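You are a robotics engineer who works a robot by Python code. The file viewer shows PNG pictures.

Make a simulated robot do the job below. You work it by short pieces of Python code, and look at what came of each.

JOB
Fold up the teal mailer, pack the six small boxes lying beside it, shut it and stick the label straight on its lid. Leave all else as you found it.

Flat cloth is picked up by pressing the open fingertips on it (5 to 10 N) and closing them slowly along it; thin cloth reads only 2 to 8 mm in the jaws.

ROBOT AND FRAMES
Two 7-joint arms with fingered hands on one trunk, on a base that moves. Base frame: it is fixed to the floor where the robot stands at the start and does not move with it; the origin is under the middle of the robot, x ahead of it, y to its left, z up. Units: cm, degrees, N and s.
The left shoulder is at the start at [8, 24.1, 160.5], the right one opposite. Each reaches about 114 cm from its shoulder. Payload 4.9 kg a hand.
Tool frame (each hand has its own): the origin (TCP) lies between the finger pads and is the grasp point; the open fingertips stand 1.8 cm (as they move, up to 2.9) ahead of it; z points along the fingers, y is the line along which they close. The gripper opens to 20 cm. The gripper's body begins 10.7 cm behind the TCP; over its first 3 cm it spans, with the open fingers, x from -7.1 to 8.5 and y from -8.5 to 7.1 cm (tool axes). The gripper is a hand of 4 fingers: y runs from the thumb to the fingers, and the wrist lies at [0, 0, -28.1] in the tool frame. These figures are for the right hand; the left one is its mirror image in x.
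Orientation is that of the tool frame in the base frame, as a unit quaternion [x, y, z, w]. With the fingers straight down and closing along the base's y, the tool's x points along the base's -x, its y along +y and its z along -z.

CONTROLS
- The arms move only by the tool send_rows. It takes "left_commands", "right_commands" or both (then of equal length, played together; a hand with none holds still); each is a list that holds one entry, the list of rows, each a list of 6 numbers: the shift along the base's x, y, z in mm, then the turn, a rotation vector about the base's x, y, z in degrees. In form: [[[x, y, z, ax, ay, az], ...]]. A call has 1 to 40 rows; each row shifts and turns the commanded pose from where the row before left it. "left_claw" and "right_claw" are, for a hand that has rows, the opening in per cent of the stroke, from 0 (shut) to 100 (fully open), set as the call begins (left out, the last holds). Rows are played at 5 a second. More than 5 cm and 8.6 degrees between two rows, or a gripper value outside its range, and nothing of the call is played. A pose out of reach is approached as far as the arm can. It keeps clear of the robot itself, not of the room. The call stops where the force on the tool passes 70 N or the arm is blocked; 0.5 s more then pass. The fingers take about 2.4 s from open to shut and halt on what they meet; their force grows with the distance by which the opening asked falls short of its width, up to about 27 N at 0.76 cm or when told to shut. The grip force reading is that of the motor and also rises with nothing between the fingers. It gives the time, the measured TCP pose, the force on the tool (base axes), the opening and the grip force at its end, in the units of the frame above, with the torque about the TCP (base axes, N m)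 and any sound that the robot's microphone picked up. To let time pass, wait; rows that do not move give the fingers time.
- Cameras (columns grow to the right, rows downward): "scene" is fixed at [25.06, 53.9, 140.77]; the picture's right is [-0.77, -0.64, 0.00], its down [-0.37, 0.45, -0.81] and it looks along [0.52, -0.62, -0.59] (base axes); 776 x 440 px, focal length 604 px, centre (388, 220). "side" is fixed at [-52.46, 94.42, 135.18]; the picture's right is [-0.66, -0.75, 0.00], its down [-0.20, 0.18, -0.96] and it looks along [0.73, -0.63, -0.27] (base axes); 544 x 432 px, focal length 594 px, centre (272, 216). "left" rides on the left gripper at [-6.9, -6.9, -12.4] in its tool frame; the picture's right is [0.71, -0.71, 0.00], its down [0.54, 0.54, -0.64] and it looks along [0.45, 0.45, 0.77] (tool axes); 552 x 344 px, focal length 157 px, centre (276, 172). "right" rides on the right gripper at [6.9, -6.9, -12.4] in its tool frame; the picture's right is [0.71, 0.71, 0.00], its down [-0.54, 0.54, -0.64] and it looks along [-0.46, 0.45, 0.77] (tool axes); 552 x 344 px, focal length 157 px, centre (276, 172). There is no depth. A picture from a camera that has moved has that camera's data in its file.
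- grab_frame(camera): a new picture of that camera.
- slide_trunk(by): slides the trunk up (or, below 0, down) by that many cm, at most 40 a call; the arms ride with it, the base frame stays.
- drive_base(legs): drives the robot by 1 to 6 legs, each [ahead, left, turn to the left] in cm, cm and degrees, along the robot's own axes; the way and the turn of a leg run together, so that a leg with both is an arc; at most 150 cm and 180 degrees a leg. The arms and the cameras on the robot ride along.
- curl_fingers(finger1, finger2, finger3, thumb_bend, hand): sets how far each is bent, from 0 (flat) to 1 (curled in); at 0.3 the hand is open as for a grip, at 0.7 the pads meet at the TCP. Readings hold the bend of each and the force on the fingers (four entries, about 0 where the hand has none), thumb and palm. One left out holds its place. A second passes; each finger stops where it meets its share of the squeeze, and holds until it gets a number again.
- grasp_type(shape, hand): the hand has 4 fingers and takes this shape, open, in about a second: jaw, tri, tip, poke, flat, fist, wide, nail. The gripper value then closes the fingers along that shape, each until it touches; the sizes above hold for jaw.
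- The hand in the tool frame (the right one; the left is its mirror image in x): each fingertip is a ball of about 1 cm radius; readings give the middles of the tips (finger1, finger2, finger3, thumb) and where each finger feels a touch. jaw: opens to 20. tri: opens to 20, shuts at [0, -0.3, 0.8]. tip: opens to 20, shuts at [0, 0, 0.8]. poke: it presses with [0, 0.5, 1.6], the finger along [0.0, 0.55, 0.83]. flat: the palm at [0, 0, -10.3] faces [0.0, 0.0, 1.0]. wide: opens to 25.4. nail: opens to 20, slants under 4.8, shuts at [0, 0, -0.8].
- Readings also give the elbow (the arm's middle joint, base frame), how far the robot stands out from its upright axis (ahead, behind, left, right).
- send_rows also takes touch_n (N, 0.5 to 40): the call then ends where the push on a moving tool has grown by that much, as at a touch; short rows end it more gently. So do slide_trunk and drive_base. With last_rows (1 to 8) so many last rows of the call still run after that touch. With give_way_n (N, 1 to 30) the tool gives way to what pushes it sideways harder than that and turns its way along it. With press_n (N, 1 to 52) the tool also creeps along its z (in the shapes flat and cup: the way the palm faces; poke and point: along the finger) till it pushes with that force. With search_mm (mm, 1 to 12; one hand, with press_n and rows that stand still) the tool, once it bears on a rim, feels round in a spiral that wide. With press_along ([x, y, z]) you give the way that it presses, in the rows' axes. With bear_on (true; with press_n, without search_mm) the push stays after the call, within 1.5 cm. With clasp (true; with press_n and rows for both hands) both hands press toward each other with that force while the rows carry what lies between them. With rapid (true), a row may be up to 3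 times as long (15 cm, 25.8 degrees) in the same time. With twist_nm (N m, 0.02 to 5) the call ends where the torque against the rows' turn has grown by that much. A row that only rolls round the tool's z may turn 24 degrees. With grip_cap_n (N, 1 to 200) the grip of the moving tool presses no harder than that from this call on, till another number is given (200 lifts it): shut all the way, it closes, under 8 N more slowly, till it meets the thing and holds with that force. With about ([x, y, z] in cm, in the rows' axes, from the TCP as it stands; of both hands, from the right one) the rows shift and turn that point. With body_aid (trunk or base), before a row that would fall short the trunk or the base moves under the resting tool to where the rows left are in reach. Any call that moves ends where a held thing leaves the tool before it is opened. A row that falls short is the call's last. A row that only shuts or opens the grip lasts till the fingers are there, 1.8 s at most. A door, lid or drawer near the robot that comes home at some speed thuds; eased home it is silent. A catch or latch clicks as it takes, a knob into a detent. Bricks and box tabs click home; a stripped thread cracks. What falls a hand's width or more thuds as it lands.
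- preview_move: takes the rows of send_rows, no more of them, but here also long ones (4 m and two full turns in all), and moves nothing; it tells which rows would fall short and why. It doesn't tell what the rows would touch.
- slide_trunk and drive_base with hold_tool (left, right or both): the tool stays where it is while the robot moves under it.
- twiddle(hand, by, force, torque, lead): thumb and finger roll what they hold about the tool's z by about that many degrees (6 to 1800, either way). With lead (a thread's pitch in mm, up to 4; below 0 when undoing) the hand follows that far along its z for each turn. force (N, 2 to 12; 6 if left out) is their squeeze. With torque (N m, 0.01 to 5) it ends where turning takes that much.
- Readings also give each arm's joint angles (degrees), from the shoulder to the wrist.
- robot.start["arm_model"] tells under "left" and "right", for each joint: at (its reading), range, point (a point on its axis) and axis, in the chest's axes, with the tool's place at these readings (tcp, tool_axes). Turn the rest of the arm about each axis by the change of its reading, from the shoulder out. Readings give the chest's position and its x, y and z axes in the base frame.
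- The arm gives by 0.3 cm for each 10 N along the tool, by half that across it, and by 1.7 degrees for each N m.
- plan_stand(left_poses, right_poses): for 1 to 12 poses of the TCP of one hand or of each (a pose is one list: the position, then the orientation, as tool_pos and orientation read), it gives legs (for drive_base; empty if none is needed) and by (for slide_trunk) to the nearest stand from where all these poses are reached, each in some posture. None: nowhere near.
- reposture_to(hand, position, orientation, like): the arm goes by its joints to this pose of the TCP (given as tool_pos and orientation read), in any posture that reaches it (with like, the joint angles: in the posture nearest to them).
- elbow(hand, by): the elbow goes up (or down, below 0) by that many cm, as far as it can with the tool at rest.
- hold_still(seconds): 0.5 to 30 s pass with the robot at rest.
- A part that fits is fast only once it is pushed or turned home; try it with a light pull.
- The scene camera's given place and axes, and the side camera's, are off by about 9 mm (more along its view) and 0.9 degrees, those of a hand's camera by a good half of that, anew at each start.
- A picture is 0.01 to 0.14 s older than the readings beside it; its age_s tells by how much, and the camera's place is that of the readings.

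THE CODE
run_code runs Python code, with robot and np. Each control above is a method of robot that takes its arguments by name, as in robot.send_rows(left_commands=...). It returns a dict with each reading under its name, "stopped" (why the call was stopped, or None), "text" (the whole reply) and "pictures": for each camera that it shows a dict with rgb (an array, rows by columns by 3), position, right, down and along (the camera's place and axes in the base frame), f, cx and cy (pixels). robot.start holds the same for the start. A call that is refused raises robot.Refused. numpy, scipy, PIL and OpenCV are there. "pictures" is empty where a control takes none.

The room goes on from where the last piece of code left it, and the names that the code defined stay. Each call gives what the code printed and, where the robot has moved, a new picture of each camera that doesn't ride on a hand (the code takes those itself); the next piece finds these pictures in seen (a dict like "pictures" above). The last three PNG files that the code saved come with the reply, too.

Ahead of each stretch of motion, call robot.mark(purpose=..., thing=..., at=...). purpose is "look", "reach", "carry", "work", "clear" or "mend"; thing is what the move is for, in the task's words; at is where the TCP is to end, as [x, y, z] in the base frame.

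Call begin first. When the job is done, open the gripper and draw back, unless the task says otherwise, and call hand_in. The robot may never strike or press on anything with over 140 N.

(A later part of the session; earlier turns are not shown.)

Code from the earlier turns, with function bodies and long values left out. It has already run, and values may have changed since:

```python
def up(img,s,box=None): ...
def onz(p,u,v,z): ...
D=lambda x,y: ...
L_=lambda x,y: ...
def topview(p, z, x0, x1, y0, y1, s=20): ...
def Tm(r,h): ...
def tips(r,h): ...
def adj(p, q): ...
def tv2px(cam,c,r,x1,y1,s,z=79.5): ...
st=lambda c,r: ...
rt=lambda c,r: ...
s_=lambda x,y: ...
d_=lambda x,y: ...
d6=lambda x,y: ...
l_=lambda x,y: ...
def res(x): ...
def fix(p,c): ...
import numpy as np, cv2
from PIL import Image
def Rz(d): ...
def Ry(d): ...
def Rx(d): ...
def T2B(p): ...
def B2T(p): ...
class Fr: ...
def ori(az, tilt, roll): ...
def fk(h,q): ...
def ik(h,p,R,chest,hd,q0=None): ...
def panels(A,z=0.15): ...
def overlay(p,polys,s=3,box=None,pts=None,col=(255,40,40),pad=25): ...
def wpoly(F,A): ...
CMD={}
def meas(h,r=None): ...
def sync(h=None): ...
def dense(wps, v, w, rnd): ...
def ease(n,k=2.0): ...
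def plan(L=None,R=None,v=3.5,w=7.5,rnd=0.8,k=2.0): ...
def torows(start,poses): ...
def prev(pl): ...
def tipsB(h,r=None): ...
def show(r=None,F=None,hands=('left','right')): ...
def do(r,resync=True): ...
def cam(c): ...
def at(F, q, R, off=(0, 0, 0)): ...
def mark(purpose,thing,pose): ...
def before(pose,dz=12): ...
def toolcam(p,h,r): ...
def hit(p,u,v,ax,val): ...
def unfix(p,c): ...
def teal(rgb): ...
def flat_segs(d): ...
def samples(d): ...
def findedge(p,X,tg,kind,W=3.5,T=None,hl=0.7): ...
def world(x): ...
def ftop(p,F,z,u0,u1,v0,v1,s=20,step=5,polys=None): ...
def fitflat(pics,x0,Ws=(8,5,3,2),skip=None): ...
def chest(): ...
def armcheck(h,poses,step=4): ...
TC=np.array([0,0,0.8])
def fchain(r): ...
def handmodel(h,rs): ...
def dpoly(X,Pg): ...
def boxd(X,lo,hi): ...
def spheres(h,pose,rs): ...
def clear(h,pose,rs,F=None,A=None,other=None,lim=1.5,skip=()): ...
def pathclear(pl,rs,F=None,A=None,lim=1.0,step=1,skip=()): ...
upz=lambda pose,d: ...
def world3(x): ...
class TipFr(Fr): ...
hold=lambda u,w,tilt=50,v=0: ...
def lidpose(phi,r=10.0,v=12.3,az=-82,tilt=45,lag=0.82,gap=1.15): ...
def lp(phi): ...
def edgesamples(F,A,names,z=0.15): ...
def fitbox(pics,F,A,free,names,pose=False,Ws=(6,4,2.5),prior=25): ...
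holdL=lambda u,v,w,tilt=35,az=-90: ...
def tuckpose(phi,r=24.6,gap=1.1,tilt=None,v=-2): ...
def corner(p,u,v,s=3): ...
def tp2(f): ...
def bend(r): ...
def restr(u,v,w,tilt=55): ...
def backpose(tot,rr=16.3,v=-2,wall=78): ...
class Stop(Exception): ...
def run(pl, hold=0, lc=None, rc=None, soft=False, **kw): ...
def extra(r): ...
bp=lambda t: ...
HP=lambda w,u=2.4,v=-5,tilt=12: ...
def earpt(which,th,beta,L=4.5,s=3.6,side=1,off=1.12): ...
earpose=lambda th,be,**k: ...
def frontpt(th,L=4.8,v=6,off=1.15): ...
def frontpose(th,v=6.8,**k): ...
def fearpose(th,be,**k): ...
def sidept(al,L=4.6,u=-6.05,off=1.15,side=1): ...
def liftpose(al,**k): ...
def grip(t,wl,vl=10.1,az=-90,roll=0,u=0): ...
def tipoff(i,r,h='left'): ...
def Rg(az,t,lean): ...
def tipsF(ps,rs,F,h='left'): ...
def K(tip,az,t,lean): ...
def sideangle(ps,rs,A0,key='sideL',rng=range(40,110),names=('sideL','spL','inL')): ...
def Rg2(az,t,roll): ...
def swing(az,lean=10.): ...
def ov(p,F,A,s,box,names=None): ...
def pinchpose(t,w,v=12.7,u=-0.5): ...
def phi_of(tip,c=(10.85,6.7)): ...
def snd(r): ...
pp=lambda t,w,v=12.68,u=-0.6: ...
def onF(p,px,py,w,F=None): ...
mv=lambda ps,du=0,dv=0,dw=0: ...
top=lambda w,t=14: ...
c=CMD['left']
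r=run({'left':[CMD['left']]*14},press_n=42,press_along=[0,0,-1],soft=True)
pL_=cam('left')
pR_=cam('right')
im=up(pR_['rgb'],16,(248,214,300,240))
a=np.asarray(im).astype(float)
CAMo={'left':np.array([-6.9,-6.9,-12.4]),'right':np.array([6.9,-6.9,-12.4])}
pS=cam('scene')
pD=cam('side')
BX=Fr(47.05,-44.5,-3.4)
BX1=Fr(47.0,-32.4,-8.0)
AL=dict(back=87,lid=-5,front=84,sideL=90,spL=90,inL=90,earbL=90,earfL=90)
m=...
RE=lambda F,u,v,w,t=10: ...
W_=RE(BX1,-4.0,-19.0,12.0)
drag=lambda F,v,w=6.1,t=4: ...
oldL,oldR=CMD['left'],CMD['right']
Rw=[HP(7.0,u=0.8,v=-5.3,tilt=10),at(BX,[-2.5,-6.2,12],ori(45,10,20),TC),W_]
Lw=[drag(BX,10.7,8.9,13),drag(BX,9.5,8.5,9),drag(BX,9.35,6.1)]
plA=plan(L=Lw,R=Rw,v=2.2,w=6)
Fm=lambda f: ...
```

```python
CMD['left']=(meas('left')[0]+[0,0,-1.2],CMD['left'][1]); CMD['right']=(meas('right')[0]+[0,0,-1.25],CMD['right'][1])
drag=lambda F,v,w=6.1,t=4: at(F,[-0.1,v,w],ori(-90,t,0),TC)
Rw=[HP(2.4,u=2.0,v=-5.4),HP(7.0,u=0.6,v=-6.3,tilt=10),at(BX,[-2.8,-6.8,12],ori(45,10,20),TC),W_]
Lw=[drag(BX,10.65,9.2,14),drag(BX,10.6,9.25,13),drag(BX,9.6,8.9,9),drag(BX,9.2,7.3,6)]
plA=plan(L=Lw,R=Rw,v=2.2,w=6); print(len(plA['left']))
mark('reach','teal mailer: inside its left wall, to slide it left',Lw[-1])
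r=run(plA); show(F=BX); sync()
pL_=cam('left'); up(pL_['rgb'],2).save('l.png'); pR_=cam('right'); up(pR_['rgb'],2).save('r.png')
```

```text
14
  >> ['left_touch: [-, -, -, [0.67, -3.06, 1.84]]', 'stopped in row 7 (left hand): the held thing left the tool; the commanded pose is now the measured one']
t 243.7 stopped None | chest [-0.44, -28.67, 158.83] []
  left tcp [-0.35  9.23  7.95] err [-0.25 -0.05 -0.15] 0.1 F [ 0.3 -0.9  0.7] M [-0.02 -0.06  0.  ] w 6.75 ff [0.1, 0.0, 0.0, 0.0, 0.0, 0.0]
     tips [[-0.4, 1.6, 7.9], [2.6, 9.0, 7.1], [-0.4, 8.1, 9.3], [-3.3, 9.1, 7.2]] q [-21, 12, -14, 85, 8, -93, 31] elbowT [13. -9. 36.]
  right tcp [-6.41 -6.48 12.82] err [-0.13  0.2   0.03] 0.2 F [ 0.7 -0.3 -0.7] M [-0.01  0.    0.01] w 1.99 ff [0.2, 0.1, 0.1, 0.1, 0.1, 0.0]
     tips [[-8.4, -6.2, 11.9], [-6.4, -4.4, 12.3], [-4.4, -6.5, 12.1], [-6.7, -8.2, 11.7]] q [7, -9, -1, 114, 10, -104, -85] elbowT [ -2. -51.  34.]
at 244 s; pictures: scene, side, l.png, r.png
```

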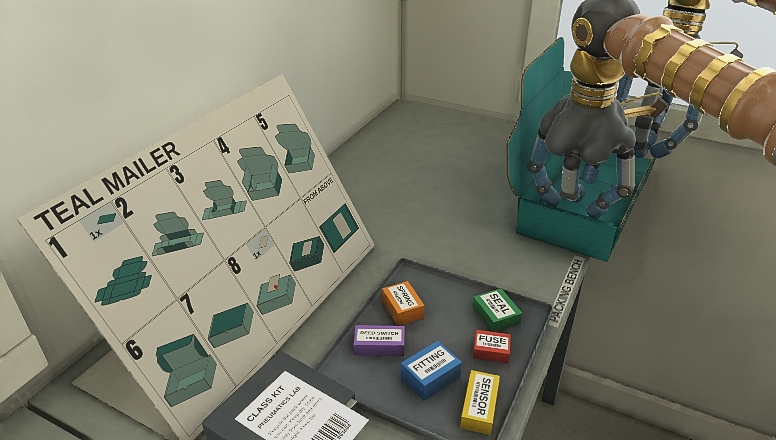

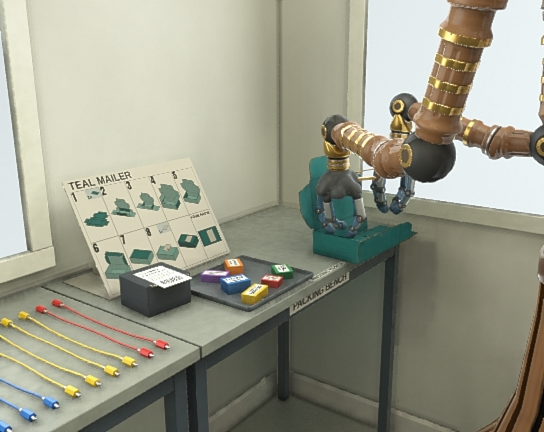

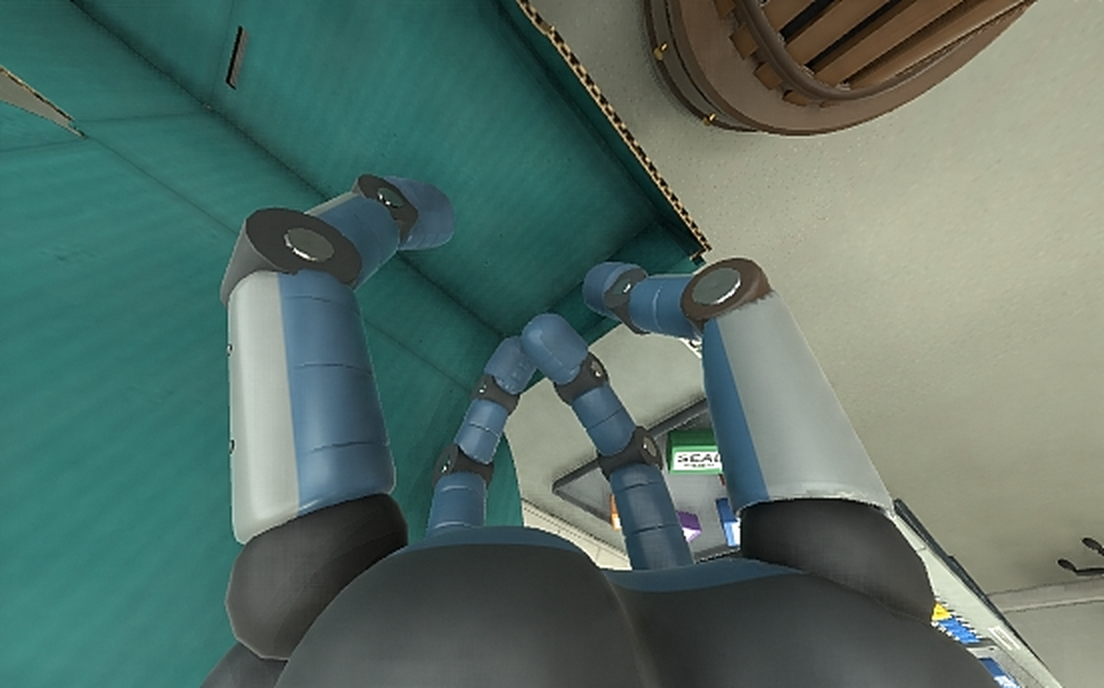

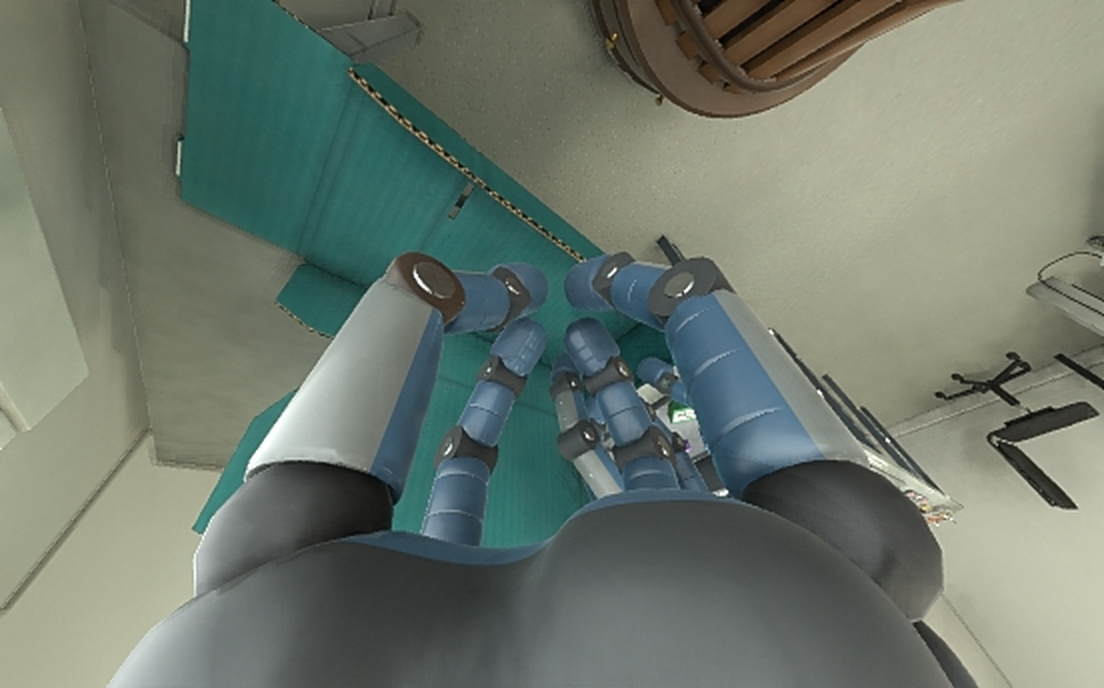

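```python
import inspect
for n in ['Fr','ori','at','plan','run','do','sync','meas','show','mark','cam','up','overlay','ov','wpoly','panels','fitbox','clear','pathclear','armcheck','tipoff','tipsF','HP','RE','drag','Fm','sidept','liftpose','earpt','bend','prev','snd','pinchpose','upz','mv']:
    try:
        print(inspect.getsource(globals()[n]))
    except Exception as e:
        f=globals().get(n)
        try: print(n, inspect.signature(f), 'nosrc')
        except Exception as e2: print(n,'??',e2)
print(AL)
show(F=BX)
```

```text
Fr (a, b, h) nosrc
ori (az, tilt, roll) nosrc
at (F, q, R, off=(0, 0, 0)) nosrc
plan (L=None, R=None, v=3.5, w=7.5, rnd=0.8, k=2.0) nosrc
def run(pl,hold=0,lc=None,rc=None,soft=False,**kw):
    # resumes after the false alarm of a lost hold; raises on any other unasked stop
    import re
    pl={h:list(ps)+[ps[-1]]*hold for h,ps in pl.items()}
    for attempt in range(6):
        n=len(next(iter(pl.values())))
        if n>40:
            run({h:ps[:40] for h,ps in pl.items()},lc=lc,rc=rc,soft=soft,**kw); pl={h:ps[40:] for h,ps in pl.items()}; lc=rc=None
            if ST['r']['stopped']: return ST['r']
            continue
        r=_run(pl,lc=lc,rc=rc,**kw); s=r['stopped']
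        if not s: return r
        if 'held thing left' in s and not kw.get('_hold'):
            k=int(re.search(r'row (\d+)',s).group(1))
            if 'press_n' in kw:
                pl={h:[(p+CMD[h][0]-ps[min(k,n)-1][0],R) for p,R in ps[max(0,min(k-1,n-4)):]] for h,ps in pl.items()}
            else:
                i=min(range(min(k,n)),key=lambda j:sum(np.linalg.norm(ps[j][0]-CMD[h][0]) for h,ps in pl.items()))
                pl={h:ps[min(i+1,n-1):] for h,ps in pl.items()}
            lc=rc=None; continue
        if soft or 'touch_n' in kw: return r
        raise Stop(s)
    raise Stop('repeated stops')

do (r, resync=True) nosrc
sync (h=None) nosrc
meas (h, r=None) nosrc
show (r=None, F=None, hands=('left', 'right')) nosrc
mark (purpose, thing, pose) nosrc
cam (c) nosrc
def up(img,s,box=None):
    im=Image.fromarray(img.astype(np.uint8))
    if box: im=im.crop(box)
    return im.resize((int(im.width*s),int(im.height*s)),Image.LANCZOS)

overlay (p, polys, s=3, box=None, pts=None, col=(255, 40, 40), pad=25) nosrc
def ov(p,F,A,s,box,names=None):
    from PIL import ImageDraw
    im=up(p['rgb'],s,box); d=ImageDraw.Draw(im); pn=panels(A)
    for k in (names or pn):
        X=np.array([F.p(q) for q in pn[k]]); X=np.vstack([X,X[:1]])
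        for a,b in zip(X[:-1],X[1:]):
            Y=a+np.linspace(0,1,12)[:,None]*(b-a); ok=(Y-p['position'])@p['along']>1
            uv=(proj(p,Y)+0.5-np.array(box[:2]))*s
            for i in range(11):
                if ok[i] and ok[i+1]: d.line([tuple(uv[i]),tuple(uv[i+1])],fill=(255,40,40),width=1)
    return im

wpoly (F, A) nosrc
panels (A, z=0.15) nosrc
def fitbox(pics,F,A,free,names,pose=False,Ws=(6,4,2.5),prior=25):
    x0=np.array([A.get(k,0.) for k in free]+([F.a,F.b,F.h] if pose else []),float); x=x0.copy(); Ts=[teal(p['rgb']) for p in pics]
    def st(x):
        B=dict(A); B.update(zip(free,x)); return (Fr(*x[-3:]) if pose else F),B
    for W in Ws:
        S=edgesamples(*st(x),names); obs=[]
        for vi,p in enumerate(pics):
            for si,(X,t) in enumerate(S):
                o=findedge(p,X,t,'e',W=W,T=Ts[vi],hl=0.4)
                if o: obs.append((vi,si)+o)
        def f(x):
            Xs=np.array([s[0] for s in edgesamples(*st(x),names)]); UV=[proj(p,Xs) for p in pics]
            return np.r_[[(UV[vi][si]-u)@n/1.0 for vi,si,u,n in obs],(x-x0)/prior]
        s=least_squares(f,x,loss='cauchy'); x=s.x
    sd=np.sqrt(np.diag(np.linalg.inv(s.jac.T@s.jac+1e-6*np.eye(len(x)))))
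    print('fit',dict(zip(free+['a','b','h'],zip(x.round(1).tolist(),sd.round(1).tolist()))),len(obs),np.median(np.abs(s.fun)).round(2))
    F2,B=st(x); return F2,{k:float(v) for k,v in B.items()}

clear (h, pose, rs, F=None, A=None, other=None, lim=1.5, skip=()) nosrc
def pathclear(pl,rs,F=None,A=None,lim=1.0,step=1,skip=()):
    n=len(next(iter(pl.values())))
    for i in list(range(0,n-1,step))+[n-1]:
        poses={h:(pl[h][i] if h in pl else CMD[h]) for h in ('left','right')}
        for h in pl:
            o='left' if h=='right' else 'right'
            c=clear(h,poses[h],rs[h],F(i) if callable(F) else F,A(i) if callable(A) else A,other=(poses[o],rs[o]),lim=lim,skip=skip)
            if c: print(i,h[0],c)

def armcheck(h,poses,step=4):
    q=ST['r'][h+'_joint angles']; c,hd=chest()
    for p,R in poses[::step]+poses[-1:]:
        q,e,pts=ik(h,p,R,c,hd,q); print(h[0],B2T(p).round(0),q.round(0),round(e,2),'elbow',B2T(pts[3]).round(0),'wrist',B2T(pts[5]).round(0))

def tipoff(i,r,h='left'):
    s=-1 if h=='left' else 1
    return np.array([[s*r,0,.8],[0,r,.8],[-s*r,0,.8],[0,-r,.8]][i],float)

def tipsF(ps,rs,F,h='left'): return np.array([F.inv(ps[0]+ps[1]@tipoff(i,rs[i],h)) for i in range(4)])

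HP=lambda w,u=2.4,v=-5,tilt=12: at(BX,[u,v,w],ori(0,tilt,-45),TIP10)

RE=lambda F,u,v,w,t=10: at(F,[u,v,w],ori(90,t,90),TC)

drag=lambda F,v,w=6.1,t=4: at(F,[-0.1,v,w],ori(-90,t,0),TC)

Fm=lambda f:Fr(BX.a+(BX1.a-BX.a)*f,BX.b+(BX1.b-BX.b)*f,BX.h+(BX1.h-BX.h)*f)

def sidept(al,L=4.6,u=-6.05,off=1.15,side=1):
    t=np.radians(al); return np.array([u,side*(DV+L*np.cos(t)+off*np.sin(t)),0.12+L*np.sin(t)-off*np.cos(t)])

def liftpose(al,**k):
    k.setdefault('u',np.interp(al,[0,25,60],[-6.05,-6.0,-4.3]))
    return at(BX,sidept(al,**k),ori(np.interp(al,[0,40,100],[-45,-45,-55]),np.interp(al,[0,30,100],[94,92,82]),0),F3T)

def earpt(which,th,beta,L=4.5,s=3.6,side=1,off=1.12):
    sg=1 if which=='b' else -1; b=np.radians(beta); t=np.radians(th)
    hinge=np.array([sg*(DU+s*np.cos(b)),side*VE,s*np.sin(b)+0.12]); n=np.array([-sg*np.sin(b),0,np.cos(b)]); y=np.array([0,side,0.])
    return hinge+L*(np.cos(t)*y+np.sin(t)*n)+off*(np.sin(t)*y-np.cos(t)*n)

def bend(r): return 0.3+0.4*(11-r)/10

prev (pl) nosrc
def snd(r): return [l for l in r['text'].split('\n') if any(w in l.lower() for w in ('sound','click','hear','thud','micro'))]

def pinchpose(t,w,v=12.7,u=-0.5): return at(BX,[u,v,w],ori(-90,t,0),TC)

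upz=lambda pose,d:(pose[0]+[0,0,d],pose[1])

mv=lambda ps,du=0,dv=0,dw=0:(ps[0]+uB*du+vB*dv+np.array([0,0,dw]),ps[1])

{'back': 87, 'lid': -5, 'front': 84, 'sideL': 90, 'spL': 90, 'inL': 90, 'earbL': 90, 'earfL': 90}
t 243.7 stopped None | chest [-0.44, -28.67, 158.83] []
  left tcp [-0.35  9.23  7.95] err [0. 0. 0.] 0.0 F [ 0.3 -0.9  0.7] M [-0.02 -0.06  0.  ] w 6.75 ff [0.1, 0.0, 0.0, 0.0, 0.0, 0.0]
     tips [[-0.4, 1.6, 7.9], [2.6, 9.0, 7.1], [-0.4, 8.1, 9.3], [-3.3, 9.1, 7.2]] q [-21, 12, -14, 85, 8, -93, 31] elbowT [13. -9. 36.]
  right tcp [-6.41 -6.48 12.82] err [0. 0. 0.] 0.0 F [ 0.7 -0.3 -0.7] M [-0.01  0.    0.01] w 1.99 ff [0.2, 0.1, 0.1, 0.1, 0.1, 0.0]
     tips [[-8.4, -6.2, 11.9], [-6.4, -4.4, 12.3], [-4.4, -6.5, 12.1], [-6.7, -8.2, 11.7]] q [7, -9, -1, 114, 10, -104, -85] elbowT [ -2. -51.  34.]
at 244 s; pictures: none, as the robot has not moved
```

```python
pics={c:cam(c) for c in ['scene','side','left','right']}
up(pics['scene']['rgb'],2).save('a.png')
ov(pics['left'],BX,AL,2.5,(0,0,552,344)).save('b.png')
ov(pics['right'],BX,AL,2.5,(0,0,552,344)).save('c.png')
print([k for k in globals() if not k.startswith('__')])
```

```text
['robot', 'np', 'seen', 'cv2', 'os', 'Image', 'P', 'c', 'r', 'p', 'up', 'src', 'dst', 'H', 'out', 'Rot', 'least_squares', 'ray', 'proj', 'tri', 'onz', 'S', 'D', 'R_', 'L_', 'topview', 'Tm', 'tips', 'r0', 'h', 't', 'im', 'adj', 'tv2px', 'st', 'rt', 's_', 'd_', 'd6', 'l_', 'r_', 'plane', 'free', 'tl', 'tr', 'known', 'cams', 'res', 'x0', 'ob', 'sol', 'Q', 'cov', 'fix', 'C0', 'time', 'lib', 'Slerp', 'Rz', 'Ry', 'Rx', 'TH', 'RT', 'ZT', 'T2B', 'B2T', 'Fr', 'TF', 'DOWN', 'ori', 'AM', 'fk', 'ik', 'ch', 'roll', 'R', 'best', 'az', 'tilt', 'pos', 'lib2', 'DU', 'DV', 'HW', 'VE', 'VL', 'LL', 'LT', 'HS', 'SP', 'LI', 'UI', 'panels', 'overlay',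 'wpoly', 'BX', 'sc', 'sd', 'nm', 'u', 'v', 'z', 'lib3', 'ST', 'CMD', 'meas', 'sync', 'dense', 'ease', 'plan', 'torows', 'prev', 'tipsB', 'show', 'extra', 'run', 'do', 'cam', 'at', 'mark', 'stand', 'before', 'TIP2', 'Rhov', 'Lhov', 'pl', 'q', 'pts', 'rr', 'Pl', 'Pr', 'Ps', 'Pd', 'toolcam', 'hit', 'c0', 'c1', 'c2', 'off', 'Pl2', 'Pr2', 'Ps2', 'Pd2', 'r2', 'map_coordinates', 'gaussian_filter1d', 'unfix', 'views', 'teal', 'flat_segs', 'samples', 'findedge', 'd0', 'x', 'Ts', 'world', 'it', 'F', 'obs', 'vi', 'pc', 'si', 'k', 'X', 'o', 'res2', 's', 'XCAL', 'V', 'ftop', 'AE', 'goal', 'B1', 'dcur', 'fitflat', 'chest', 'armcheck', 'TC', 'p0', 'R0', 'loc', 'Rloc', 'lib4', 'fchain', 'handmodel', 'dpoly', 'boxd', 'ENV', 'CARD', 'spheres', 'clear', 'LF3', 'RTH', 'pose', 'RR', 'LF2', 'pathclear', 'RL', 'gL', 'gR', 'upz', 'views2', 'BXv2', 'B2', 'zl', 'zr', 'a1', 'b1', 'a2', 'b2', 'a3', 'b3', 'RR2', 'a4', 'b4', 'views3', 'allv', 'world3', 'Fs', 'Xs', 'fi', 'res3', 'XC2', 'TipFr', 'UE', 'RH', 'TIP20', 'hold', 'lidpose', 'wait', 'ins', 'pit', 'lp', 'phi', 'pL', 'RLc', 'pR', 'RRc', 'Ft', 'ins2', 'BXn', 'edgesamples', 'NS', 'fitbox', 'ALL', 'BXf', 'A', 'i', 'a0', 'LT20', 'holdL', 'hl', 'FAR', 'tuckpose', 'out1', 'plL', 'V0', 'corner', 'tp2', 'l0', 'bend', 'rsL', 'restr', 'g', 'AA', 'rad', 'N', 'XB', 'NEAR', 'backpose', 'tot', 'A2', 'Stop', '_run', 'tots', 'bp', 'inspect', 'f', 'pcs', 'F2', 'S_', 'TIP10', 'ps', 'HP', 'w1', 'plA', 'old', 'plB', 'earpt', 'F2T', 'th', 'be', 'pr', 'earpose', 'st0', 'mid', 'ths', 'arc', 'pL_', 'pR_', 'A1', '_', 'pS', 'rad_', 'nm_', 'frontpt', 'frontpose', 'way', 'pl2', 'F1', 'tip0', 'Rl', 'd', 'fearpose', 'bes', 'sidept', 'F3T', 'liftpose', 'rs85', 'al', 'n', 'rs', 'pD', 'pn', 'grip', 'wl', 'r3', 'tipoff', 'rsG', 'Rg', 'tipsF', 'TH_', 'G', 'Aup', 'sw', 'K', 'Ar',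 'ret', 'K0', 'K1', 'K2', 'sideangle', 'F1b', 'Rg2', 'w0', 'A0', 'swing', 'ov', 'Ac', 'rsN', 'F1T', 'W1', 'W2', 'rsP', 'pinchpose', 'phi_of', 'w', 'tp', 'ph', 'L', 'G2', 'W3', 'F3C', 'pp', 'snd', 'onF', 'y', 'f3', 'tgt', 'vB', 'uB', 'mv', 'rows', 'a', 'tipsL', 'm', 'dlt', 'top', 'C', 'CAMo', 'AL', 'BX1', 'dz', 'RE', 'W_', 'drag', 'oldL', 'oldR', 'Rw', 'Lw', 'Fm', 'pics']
at 244 s; pictures: a.png, b.png, c.png
```

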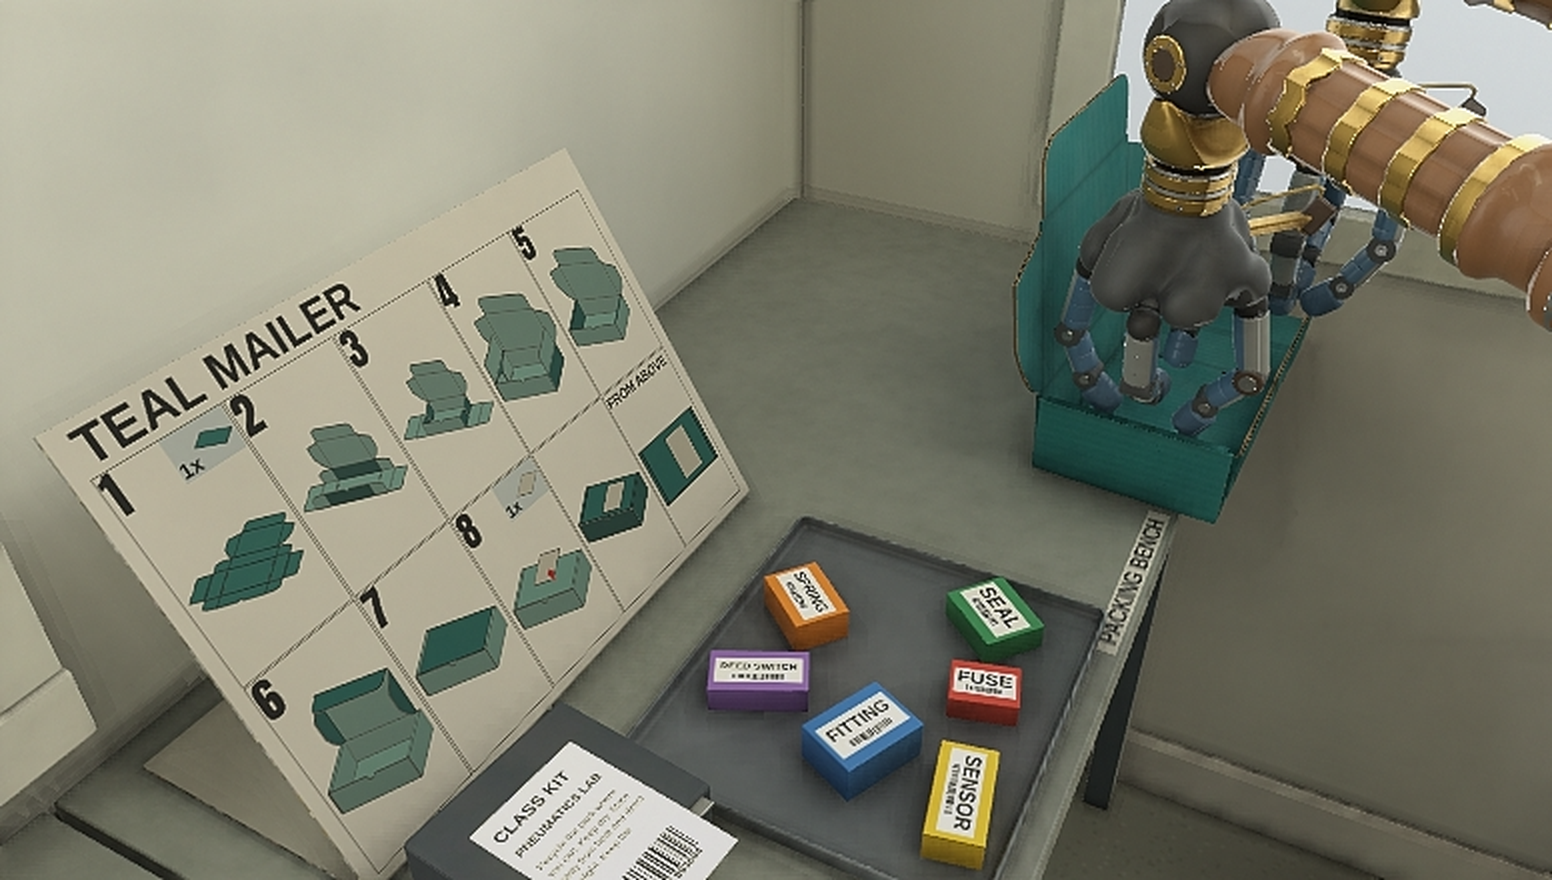

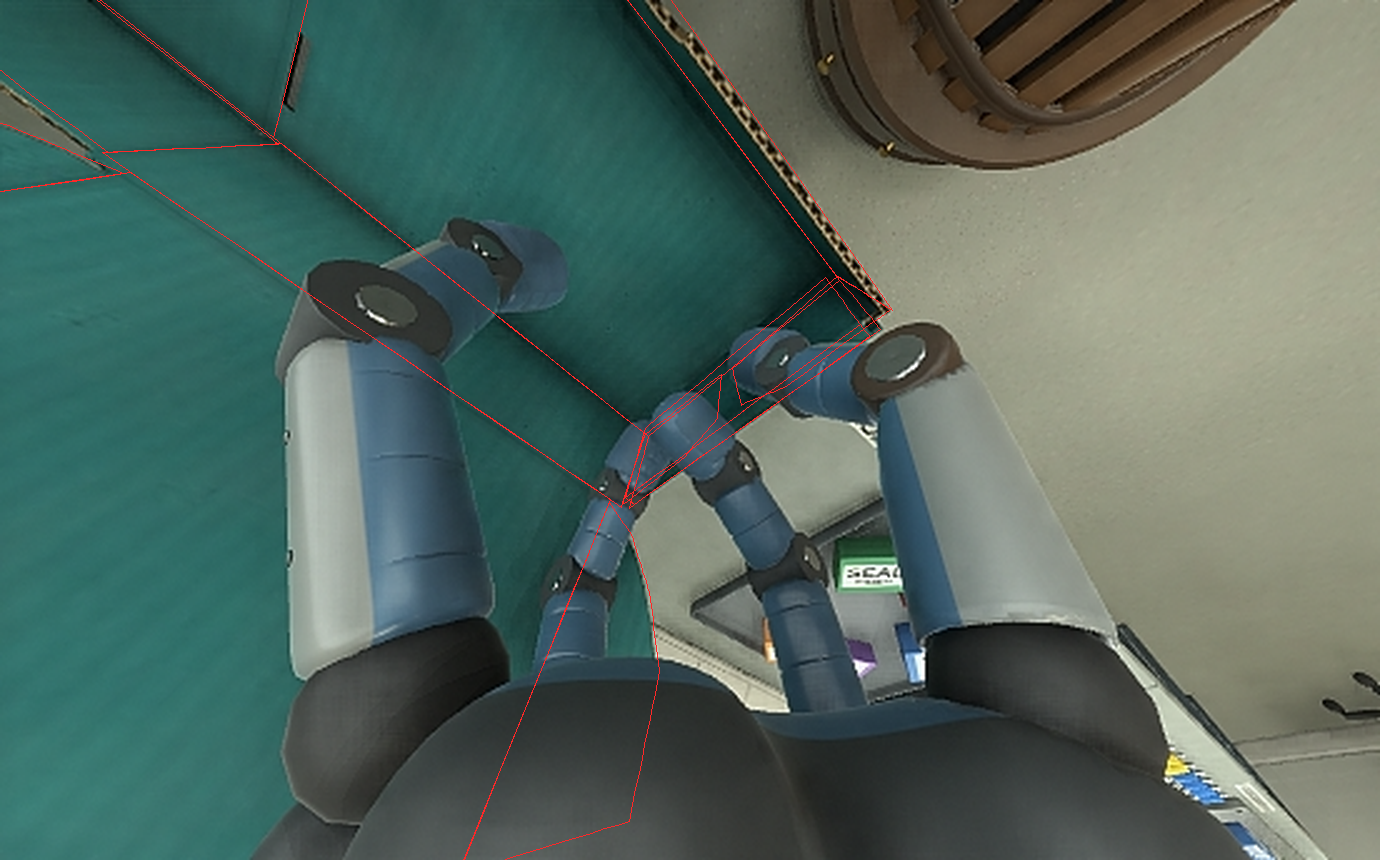

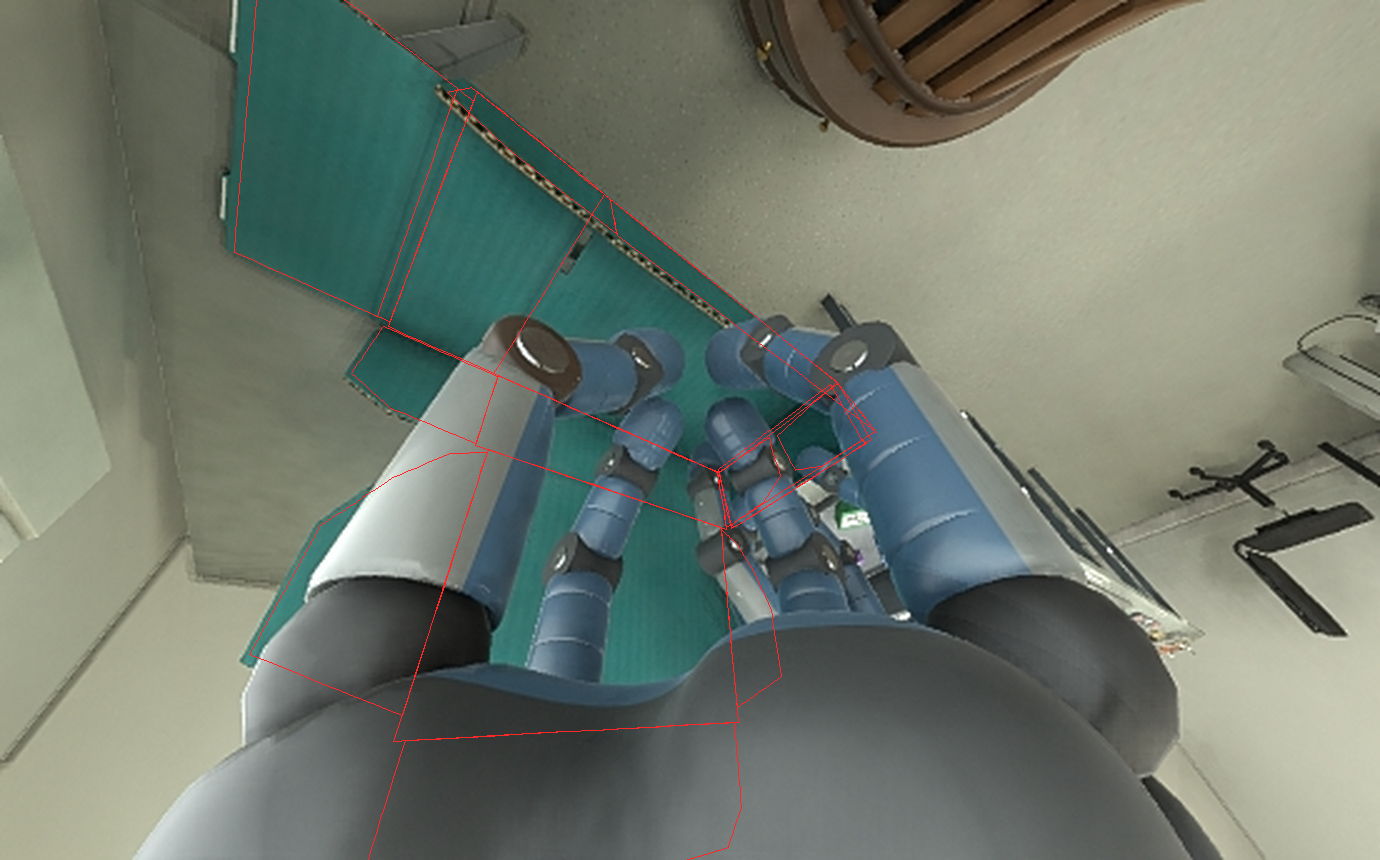

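```python
wayL=[drag(BX,9.35,6.1)]+[drag(Fm(f),9.75) for f in (0.02,0.33,0.66,1.0)]
pl=plan(L=wayL,v=1.2)
print(len(pl['left']))
pathclear(pl,{'left':[7.6,3,-1.2,3],'right':[6,6,6,6]},BX,AL,lim=0.5,step=3,skip=tuple(panels(AL).keys()))
prev(pl)
print(clear('right',CMD['right'],[10.5]*4,BX1,AL,other=(wayL[-1],[7.6,3,1,3]),lim=2.0))
print(clear('right',CMD['right'],[10.5]*4,Fm(0.5),AL,other=(drag(Fm(0.5),9.75),[7.6,3,1,3]),lim=2.0))
print(clear('right',CMD['right'],[10.5]*4,BX,AL,other=(CMD['left'],[7.6,3,1,3]),lim=2.0))
```

```text
13
0 l {'otherhand': (0.1, 'cam')}
3 l {'otherhand': (2.1, 'cam')}
preview 13 rows: every row is in reach
left fingertips at the last pose, as now bent (base frame): [[52.4, -19.7, 86.8], [54.7, -11.9, 86.2], [51.9, -13.1, 88.3], [48.8, -12.2, 86.2]]
{}
{}
{'otherhand': (0.0, 'f2prox')}
at 244 s; pictures: scene, side
```

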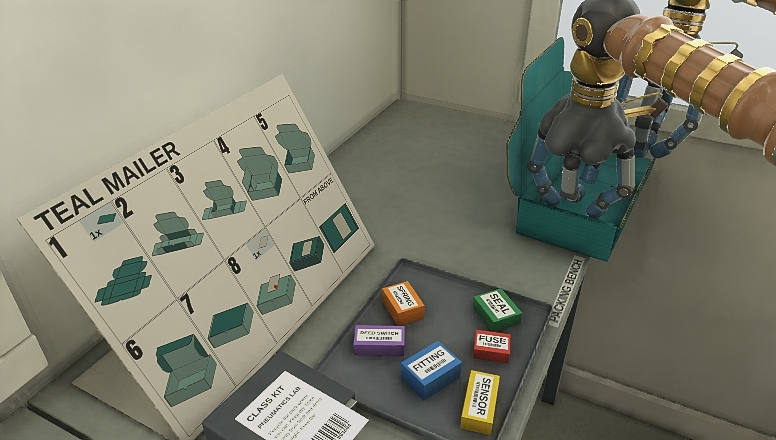

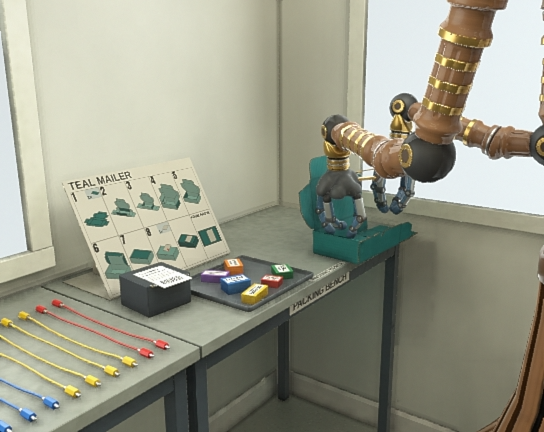

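```python
mark('carry','teal mailer (slide left, away from the room wall)',wayL[-1])
r=run(pl,hold=1)
show(F=BX1)
pics={c:cam(c) for c in ['scene','side','left','right']}
names=[k for k in panels(AL)]
Fn,An=fitbox([pics['scene'],pics['left'],pics['right']],BX1,AL,['back','lid','front'],names,pose=True,prior=8)
ov(pics['scene'],Fn,An,3,(380,0,776,330)).save('a.png')
ov(pics['left'],Fn,An,2.5,(0,0,552,344)).save('b.png')
ov(pics['right'],Fn,An,2.5,(0,0,552,344)).save('c.png')
```

```text
t 247.5 stopped None | chest [-0.46, -28.63, 158.83] []
  left tcp [-0.14  9.85  7.08] err [-0.04  0.05  0.18] 0.5 F [ 0.6 -0.4  0.1] M [ 0.04 -0.01  0.  ] w 6.75 ff [0.0, 0.2, 0.0, 0.0, 0.1, 0.0]
     tips [[-0.2, 2.2, 6.8], [2.8, 9.9, 6.3], [-0.2, 8.7, 8.4], [-3.1, 9.8, 6.3]] q [-12, 6, -9, 91, 4, -95, 13] elbowT [10. -6. 35.]
  right tcp [ -4.14 -18.93  12.8 ] err [ 0.    0.02 -0.02] 0.1 F [1.5 0.2 0.1] M [0.02 0.01 0.01] w 1.99 ff [0.0, 0.0, 0.0, 0.0, 0.1, 0.0]
     tips [[-6.2, -18.8, 11.9], [-4.2, -16.8, 12.2], [-2.1, -18.8, 12.1], [-4.3, -20.6, 11.7]] q [7, -9, -1, 114, 10, -104, -85] elbowT [ -2. -51.  34.]
fit {'back': (89.1, 1.1), 'lid': (-5.2, 1.8), 'front': (80.1, 2.8), 'a': (47.6, 0.1), 'b': (-32.3, 0.0), 'h': (-7.8, 0.3)} 119 1.02
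at 248 s; pictures: scene, side, a.png, b.png, c.png
```

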